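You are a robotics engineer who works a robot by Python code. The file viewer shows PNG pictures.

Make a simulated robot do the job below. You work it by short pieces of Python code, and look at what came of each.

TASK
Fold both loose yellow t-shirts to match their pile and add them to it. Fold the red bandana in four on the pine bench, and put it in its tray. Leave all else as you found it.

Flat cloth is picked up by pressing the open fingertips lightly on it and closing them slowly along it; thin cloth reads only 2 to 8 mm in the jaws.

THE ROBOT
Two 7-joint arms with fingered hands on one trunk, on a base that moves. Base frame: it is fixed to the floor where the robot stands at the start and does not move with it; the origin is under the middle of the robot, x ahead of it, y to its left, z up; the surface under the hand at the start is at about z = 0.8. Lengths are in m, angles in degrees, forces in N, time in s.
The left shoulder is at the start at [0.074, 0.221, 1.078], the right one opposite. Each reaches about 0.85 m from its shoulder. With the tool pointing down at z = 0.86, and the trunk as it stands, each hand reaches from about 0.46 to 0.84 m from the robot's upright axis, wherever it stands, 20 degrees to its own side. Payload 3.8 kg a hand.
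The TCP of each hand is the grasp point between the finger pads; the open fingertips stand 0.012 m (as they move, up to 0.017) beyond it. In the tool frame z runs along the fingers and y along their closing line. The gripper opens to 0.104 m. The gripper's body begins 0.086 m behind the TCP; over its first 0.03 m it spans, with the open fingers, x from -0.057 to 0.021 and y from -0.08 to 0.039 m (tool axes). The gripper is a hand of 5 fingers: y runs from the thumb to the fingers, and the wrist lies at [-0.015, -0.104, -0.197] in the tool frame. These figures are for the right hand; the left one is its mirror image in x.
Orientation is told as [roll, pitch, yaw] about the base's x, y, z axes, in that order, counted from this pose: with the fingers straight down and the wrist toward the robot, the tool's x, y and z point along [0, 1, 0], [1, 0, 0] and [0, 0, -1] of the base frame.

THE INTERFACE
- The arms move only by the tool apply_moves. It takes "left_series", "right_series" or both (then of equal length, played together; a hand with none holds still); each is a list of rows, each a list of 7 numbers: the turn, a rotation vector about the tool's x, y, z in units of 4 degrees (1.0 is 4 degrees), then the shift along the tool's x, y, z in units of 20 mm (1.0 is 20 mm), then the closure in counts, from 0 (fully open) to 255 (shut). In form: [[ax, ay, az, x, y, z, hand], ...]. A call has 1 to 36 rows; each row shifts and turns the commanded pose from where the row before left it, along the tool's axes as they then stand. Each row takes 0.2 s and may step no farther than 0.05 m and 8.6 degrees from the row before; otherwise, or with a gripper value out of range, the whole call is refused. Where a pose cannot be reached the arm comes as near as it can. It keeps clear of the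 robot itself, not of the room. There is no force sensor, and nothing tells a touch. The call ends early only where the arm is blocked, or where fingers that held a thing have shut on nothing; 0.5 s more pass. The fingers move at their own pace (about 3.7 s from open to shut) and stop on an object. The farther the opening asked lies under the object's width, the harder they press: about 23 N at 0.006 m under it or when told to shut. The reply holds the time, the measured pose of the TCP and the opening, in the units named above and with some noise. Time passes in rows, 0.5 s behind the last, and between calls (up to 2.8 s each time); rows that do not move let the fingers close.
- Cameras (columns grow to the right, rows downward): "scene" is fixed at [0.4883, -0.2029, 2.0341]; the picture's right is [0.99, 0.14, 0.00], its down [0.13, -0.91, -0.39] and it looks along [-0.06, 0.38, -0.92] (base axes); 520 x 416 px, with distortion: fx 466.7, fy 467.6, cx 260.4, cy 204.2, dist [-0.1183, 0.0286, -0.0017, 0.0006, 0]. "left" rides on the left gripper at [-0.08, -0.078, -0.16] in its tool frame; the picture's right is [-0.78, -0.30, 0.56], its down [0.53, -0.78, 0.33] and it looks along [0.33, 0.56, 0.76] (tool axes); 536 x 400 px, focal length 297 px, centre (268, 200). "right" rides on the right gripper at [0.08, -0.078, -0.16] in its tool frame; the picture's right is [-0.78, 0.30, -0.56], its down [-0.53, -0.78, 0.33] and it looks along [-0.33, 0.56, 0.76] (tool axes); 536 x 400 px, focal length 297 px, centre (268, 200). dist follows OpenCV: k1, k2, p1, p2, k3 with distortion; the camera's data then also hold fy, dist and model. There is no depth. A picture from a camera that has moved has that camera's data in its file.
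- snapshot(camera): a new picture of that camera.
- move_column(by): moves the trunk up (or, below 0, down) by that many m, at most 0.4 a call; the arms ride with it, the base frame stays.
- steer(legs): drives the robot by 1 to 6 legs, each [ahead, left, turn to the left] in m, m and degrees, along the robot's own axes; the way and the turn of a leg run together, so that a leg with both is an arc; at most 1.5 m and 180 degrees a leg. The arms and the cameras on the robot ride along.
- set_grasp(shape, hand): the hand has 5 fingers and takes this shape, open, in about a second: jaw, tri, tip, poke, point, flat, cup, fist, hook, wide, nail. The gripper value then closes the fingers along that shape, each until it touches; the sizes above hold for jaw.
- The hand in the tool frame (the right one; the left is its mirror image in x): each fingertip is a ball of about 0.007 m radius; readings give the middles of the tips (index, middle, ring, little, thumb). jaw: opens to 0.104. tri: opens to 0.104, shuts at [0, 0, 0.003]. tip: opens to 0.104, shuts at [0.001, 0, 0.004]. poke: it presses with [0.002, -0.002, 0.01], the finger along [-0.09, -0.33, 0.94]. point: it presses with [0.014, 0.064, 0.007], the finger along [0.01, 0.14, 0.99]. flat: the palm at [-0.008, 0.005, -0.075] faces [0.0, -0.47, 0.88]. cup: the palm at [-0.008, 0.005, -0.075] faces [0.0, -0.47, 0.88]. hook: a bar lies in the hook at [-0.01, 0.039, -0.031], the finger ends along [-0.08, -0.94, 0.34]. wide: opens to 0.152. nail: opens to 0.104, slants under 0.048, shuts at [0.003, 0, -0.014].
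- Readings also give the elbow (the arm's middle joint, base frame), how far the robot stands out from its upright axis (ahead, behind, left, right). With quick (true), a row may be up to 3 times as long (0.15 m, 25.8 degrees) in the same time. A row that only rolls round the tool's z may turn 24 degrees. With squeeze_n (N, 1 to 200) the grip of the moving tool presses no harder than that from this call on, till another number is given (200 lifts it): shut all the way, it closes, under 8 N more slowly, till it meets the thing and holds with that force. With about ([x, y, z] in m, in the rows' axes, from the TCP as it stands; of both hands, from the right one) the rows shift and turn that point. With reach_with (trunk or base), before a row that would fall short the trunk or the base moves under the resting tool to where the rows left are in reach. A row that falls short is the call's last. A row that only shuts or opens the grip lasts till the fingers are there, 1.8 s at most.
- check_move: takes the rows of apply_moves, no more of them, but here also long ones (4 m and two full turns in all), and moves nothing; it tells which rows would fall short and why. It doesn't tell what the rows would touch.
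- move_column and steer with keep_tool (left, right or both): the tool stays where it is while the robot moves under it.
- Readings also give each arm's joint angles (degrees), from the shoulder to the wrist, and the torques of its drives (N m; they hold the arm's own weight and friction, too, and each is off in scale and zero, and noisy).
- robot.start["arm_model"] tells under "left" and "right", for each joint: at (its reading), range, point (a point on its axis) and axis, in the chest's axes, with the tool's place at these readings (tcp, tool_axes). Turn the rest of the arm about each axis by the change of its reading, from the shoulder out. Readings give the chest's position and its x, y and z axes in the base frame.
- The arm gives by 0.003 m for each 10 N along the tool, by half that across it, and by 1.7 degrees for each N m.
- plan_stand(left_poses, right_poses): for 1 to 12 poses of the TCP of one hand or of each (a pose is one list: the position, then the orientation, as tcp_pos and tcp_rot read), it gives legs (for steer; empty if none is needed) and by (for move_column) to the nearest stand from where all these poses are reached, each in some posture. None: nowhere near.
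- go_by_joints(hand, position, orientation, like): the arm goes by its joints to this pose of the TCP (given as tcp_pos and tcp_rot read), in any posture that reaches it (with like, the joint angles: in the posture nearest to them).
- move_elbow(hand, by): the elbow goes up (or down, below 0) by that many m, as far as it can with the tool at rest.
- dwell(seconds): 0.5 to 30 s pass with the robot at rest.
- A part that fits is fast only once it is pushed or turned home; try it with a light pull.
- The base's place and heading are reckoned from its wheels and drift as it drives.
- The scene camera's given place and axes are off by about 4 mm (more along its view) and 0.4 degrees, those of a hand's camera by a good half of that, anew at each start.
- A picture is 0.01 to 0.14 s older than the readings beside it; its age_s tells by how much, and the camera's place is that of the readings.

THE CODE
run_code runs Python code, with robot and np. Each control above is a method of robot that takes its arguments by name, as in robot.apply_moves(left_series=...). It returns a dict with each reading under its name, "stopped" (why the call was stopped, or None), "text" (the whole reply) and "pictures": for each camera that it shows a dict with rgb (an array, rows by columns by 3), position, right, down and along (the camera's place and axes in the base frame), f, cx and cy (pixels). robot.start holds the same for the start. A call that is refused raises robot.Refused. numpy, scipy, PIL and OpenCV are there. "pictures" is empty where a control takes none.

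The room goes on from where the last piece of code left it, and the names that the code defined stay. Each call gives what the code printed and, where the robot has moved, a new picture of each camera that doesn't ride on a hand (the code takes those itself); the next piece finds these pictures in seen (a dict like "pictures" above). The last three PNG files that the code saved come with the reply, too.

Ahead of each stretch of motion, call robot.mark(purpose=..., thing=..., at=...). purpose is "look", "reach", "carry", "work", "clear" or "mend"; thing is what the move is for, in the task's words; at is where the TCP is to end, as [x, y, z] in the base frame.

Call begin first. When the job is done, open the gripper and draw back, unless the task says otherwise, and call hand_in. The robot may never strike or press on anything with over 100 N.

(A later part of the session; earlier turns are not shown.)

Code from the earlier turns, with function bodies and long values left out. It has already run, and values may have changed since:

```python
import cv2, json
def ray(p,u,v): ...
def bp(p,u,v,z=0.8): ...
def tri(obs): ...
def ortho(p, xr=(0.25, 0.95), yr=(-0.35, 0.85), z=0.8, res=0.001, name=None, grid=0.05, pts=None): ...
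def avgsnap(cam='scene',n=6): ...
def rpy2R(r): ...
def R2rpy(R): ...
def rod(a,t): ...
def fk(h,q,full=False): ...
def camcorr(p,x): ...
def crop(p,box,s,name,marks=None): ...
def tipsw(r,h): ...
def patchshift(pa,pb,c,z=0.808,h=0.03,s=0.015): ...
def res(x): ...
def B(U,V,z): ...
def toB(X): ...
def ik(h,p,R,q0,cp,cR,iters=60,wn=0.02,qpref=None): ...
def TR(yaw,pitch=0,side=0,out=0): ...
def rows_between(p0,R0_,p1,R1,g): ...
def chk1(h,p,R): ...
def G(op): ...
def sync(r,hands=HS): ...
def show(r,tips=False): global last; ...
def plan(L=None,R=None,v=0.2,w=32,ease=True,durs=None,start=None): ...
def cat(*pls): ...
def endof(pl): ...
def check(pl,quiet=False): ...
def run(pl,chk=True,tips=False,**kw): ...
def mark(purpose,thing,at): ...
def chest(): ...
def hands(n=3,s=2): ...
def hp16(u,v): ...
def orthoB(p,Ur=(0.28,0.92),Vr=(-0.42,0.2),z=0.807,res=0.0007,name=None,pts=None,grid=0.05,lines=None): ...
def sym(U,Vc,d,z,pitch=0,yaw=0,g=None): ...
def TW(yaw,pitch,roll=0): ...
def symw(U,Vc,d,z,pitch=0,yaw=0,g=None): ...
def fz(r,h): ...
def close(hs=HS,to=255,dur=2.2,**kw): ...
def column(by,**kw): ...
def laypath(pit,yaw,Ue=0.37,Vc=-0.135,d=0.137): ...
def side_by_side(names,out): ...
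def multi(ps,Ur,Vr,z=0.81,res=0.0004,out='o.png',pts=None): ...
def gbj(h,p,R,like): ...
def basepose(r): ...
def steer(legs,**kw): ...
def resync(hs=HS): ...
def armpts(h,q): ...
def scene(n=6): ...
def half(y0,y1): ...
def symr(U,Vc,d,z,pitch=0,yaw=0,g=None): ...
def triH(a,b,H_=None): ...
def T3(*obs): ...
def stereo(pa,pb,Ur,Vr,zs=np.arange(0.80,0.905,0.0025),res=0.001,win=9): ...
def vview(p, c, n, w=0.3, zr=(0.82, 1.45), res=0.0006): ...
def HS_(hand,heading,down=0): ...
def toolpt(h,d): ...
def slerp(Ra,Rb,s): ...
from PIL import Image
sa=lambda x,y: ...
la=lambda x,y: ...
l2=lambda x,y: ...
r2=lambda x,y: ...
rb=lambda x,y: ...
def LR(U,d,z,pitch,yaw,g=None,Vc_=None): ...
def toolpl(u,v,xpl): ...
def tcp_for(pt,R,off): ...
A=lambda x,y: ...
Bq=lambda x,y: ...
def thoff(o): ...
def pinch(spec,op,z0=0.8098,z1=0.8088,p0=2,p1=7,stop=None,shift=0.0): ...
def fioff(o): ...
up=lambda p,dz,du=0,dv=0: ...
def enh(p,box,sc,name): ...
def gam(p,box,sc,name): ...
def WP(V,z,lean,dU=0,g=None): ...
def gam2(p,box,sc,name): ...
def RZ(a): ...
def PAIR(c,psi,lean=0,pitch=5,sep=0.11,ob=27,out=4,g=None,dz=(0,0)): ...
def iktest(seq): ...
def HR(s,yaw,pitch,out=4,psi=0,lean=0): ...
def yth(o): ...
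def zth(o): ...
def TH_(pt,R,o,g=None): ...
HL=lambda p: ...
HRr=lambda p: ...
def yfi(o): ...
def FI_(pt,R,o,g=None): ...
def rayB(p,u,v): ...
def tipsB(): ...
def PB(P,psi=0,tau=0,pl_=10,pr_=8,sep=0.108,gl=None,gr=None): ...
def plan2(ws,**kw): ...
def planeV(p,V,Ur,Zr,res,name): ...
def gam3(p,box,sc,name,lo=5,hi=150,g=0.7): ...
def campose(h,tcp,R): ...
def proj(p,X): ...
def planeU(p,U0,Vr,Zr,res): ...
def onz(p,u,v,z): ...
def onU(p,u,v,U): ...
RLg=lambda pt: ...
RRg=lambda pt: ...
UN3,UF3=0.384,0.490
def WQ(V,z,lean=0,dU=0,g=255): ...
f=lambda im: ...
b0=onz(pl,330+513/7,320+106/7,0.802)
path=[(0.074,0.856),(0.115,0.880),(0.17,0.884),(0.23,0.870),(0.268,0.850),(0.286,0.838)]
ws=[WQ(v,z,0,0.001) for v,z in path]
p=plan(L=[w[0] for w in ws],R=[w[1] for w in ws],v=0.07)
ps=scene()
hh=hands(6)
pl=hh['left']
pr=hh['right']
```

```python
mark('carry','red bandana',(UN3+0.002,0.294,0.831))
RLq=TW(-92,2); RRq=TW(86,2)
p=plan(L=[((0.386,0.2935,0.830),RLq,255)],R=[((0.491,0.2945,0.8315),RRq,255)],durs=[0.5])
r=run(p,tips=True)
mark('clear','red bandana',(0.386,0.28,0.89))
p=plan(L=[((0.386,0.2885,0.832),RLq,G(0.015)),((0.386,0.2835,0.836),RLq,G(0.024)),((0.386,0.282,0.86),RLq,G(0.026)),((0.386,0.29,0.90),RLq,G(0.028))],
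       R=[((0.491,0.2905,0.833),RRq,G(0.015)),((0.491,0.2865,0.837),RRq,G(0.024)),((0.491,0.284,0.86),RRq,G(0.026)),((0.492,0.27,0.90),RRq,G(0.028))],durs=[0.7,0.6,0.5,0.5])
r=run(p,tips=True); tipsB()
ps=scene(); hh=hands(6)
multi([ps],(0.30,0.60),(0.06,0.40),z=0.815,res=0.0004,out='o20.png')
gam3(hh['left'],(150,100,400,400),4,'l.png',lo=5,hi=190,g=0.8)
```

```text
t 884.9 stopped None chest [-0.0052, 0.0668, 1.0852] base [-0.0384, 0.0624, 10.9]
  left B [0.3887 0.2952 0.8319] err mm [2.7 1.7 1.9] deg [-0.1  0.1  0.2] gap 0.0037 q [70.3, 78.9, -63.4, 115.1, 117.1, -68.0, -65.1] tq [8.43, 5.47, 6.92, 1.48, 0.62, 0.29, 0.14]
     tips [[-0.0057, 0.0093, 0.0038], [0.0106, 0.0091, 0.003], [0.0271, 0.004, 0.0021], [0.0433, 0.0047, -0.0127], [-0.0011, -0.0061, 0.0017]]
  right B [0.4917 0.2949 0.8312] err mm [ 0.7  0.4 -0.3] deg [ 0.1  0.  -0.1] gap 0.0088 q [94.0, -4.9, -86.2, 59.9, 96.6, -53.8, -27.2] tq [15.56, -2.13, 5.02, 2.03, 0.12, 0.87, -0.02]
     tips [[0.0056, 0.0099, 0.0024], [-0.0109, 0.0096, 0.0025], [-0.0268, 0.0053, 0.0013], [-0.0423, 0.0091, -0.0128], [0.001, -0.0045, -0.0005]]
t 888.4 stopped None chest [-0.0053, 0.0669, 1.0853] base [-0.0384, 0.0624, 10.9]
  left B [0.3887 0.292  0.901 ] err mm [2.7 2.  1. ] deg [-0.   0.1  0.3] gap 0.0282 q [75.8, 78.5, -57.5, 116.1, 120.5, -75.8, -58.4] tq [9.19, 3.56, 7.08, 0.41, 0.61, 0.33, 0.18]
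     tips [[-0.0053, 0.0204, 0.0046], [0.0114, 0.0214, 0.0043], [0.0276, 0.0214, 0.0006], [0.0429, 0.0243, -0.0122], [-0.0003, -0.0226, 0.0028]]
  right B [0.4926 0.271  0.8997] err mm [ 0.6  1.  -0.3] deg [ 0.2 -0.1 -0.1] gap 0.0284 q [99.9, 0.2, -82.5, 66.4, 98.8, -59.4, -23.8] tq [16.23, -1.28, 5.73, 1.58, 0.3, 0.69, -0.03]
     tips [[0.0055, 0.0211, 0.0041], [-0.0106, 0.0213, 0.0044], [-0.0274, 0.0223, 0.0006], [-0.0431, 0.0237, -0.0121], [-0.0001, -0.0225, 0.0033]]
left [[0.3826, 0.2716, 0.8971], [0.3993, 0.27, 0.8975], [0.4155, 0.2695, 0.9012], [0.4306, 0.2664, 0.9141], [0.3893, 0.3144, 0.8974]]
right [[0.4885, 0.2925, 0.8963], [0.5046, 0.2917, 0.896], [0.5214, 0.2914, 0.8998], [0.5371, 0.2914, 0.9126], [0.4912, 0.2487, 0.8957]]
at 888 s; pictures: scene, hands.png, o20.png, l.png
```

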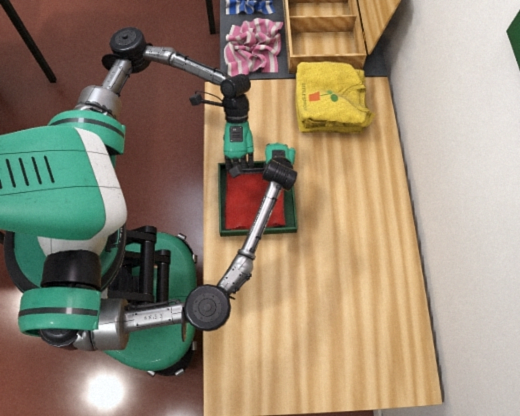

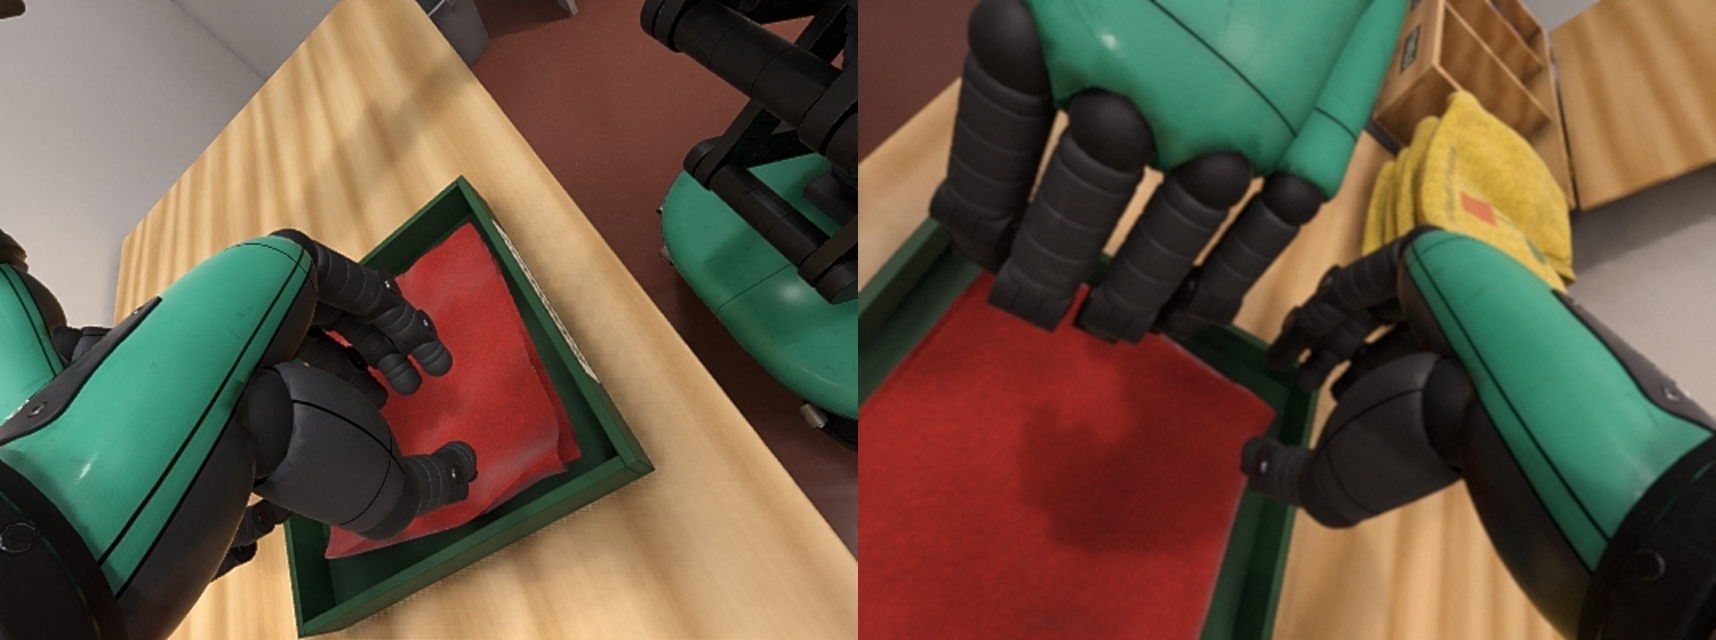

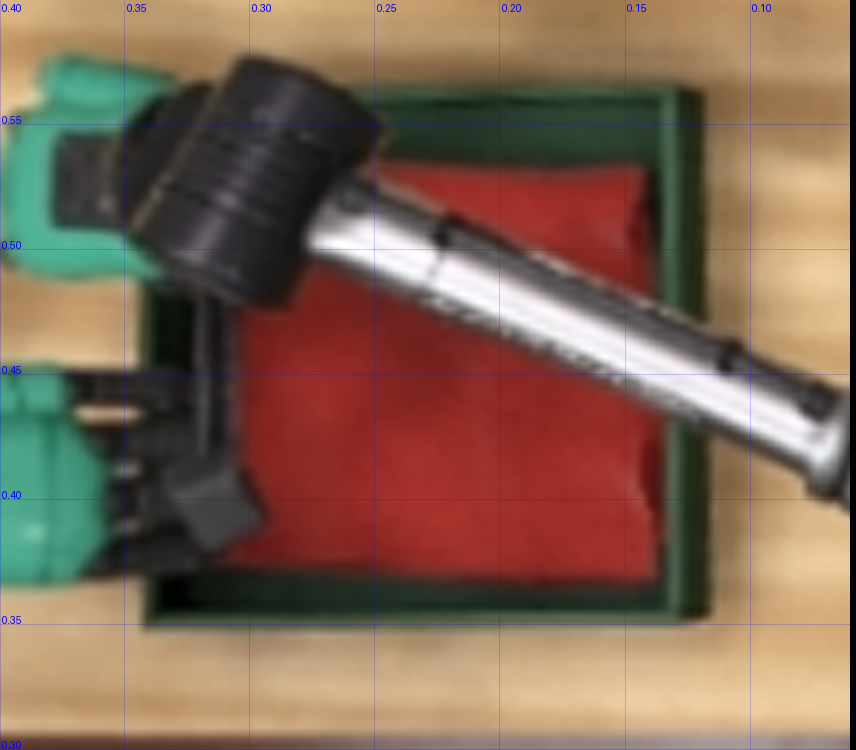

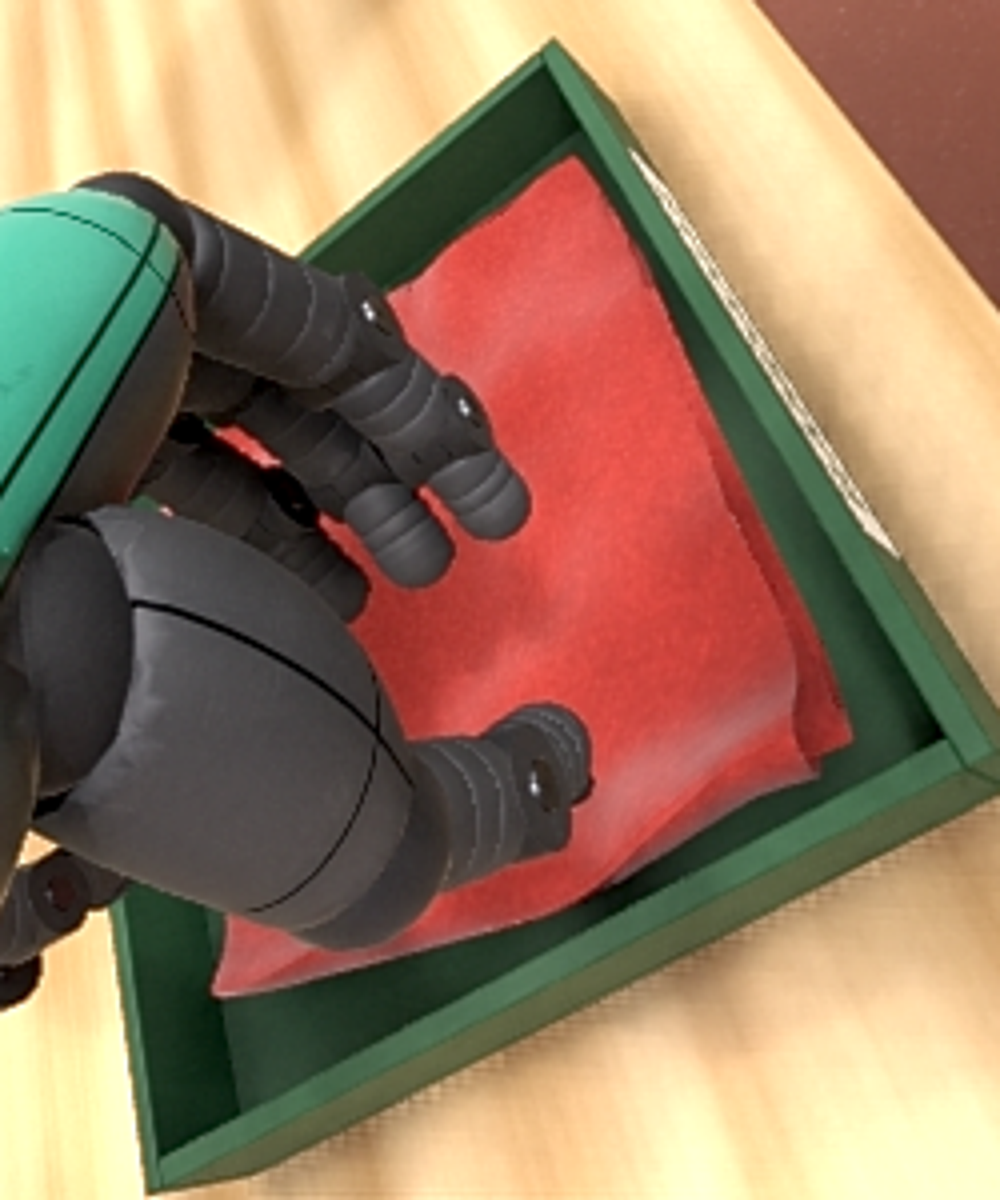

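```python
mark('clear','red bandana',(0.40,0.42,0.98))
p=plan(L=[((0.395,0.36,0.955),TW(-75,4),G(0.06)),((0.40,0.42,0.98),TW(-60,6),G(0.09))],
       R=[((0.48,0.15,0.94),TW(78,2),G(0.06)),((0.46,0.04,0.955),TW(65,4),G(0.09))],v=0.14)
check(p)
r=run(p,tips=False)
ps=scene(); hh=hands(6)
multi([ps],(0.30,0.60),(0.06,0.40),z=0.815,res=0.0003,out='o21.png')
Image.fromarray(cv2.resize(ps['rgb'],None,fx=2.4,fy=2.4,interpolation=cv2.INTER_CUBIC)).save('s.png')
```

```text
check 13 rows: every row is in reach
t 891.6 stopped None chest [-0.0051, 0.0668, 1.0849] base [-0.0384, 0.0624, 10.9]
  left B [0.4029 0.4216 0.9814] err mm [2.9 1.6 1.4] deg [0.2 0.1 0.5] gap 0.09 q [82.2, 98.2, -56.1, 109.7, 129.0, -72.3, -49.3] tq [6.31, 3.68, 7.64, -0.61, 0.57, 0.48, 0.19]
  right B [0.4601 0.0408 0.9548] err mm [ 0.1  0.8 -0.2] deg [ 0.1 -0.2 -0.2] gap 0.0902 q [103.2, 48.2, -78.7, 113.1, 94.4, -59.5, 0.1] tq [13.3, -0.9, 6.17, 0.38, 0.03, 0.82, -0.02]
at 892 s; pictures: scene, hands.png, o21.png, s.png
```

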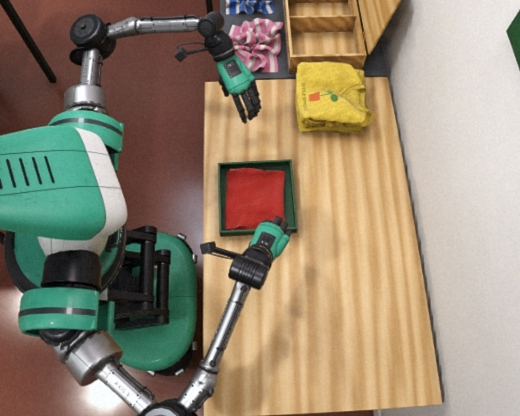

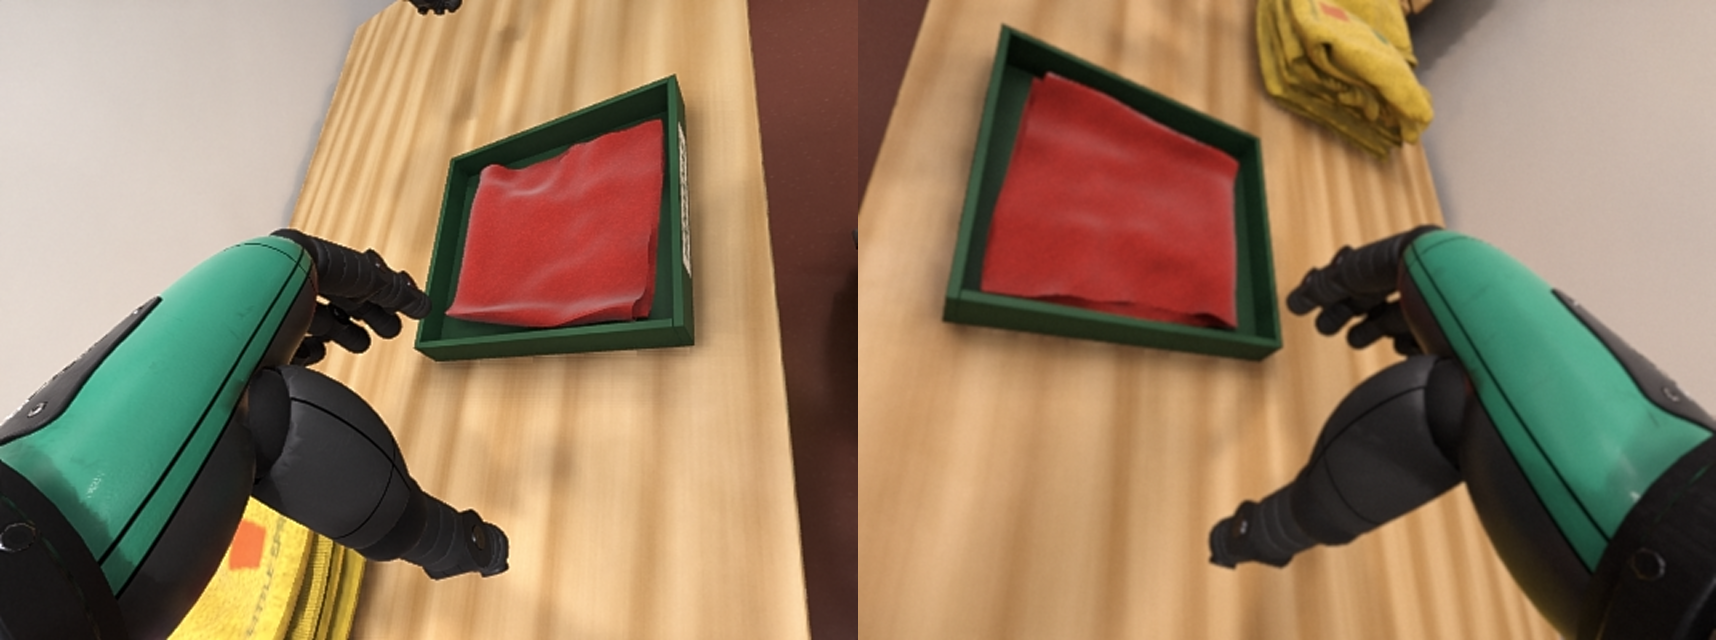

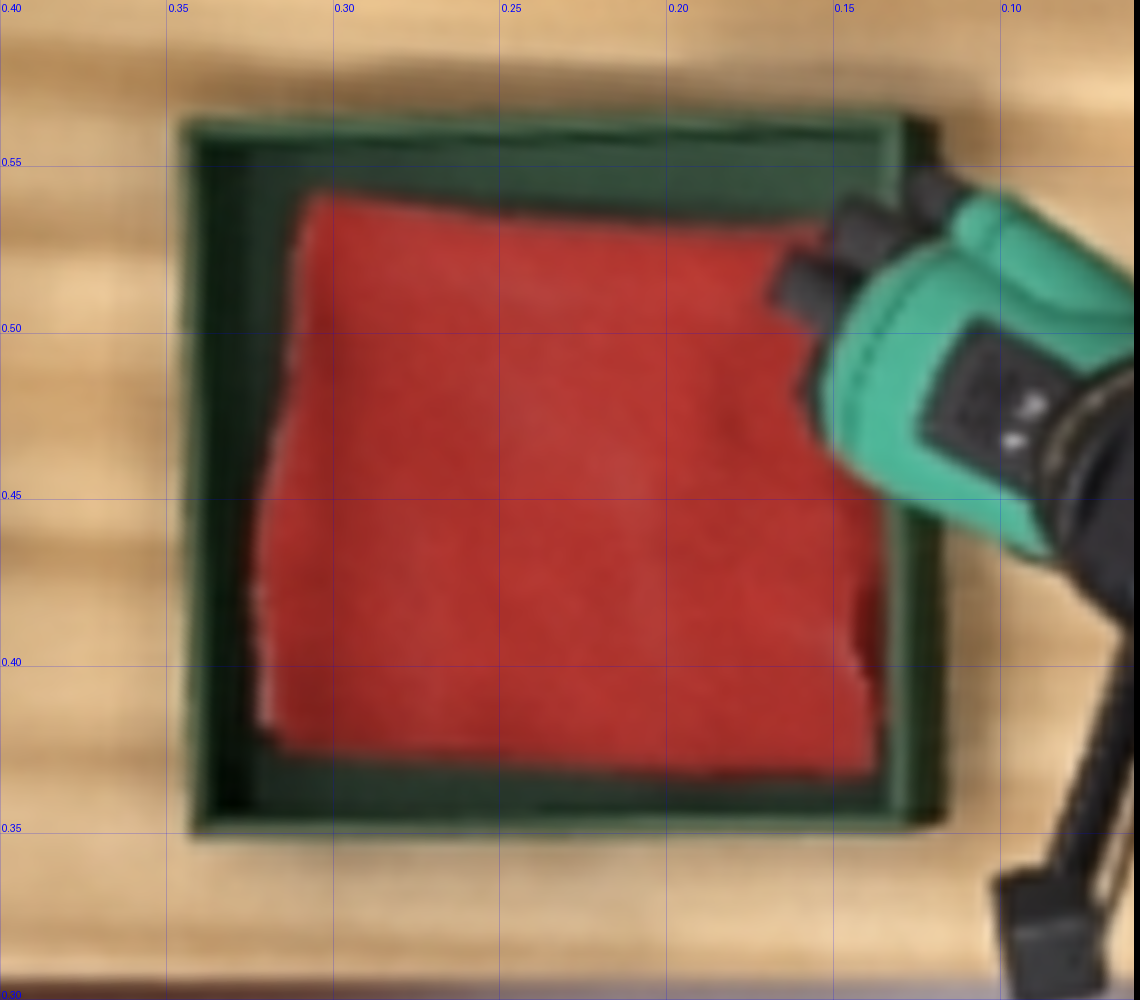

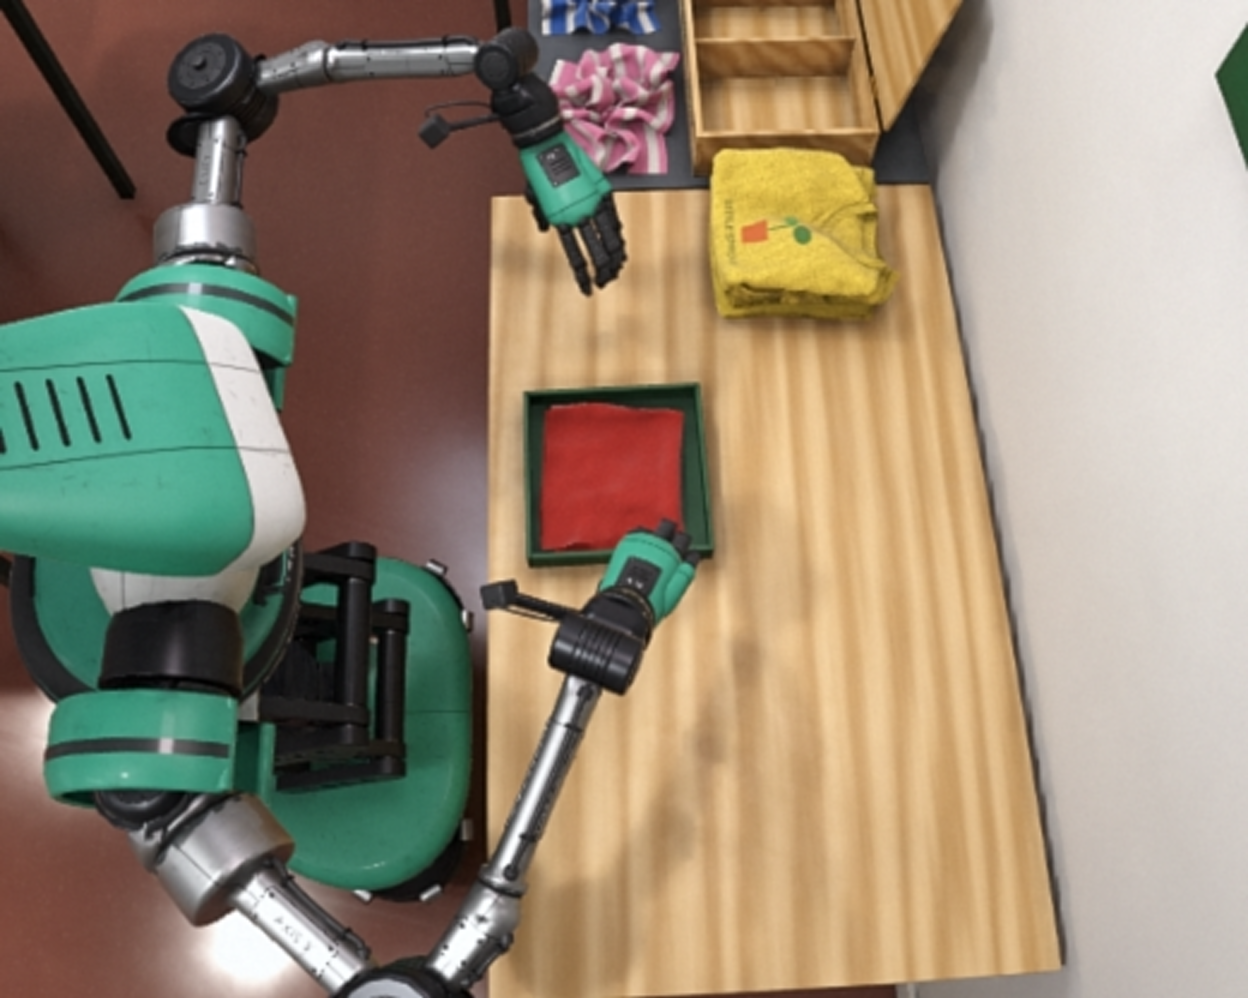

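```python
gam3(hh['right'],(45,10,275,235),6,'r.png',lo=5,hi=170,g=0.8)
gam3(hh['left'],(250,40,445,235),6,'l.png',lo=5,hi=190,g=0.8)
s0=robot.start['pictures']['scene']['rgb']
Image.fromarray(np.hstack([cv2.resize(x[:,150:470],None,fx=2.6,fy=2.6,interpolation=cv2.INTER_CUBIC) for x in (s0,ps['rgb'])])).save('cmp.png')
```

```text
at 892 s; pictures: r.png, l.png, cmp.png
```

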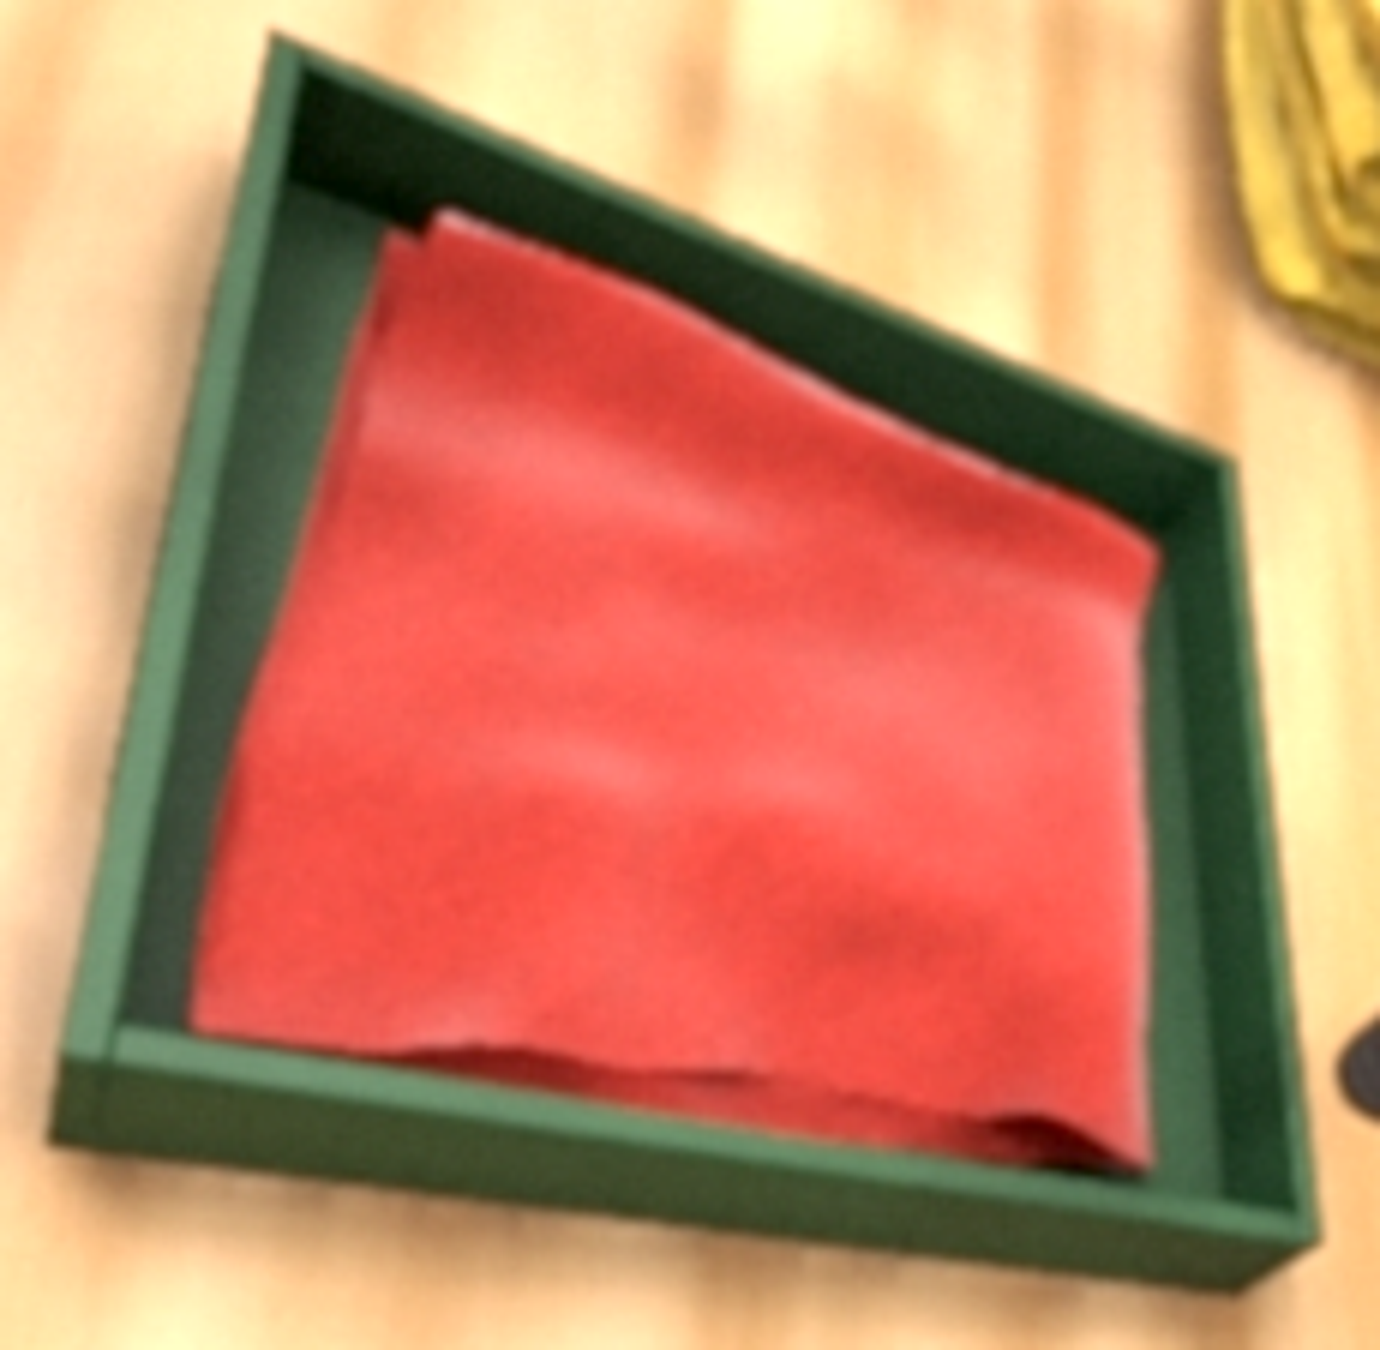

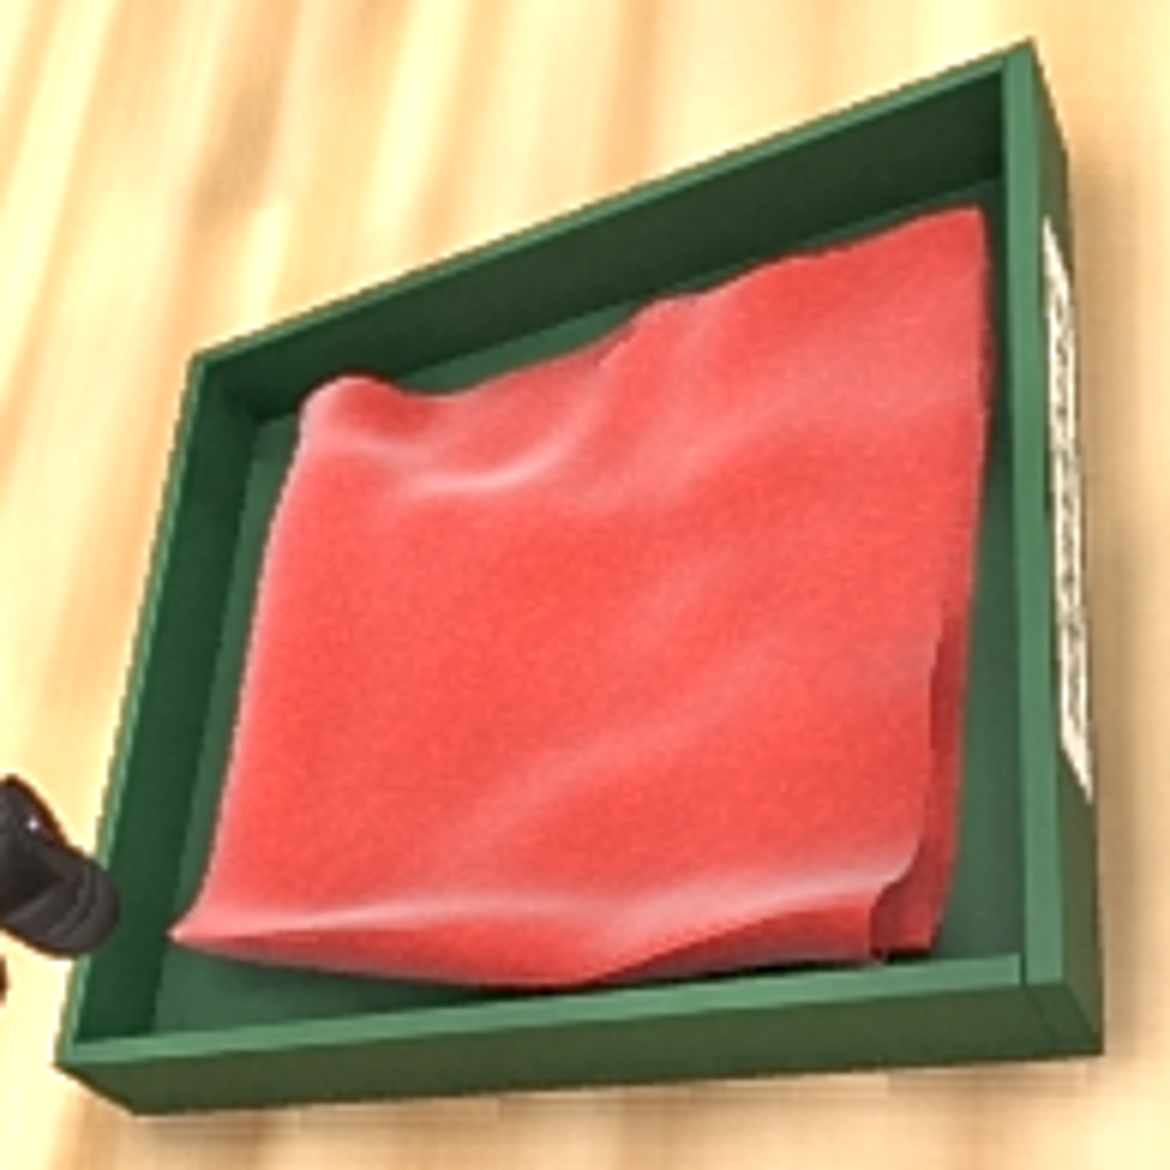

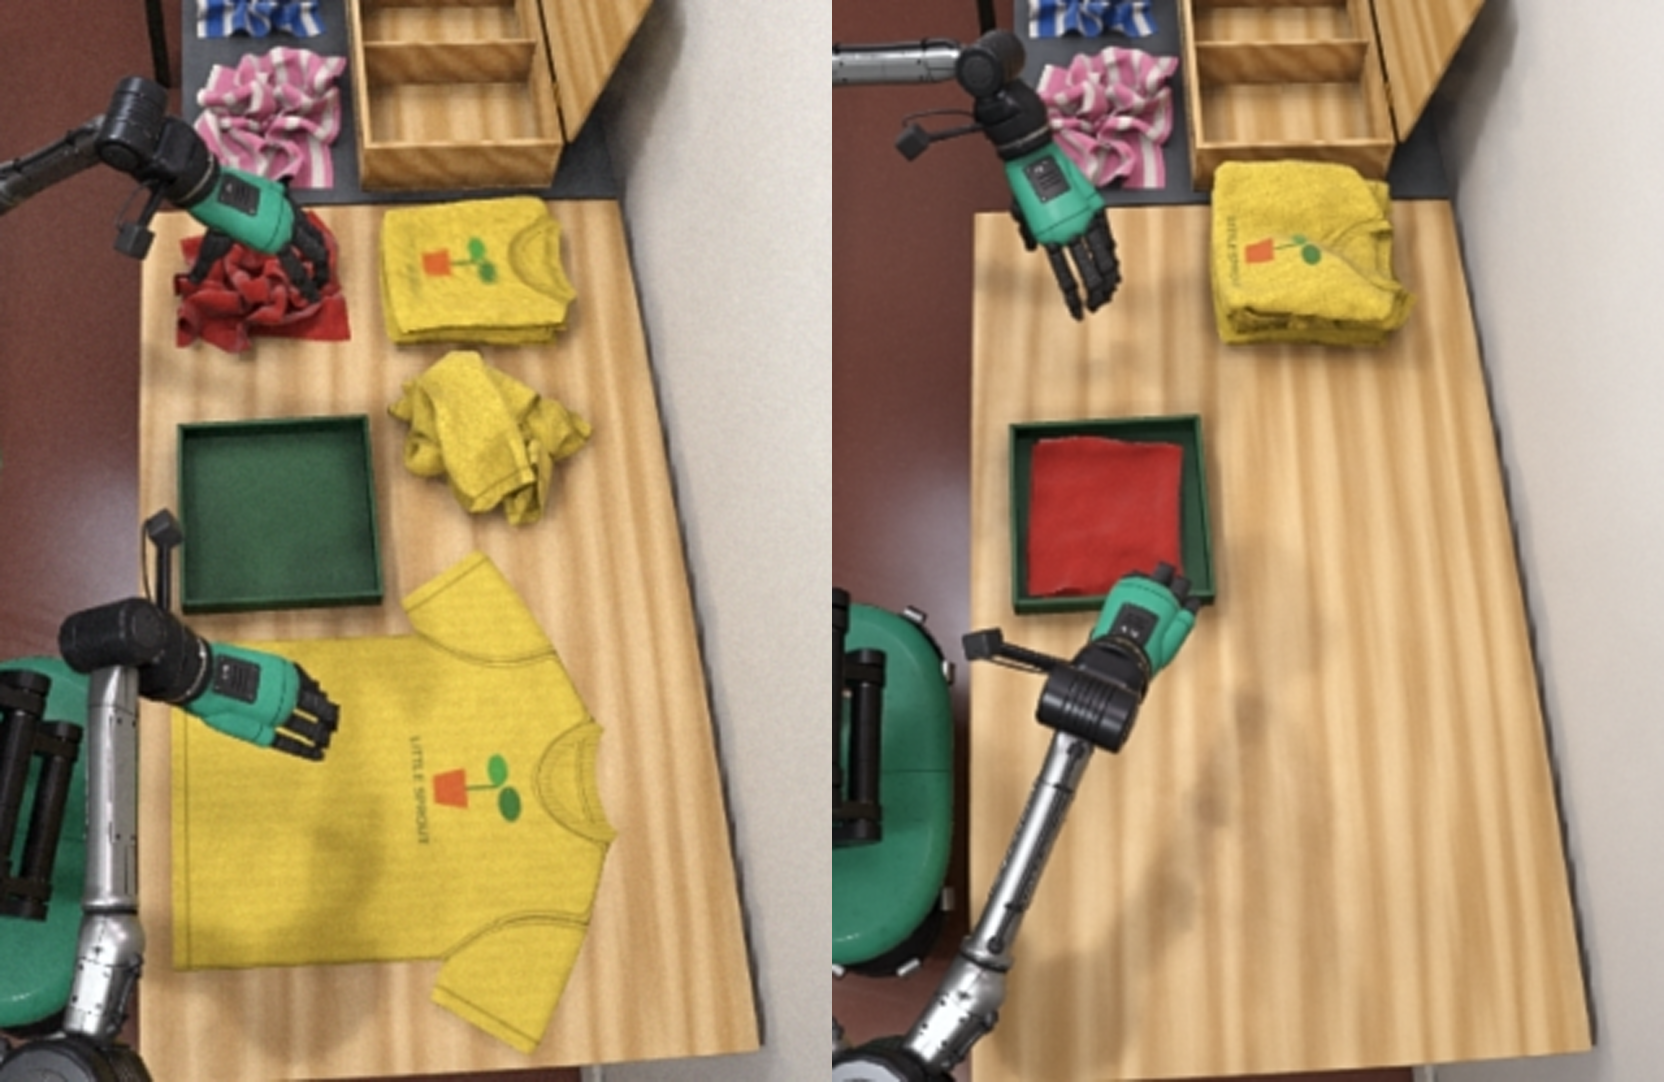

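Request:
hand_in()

```text
Handed in.
```

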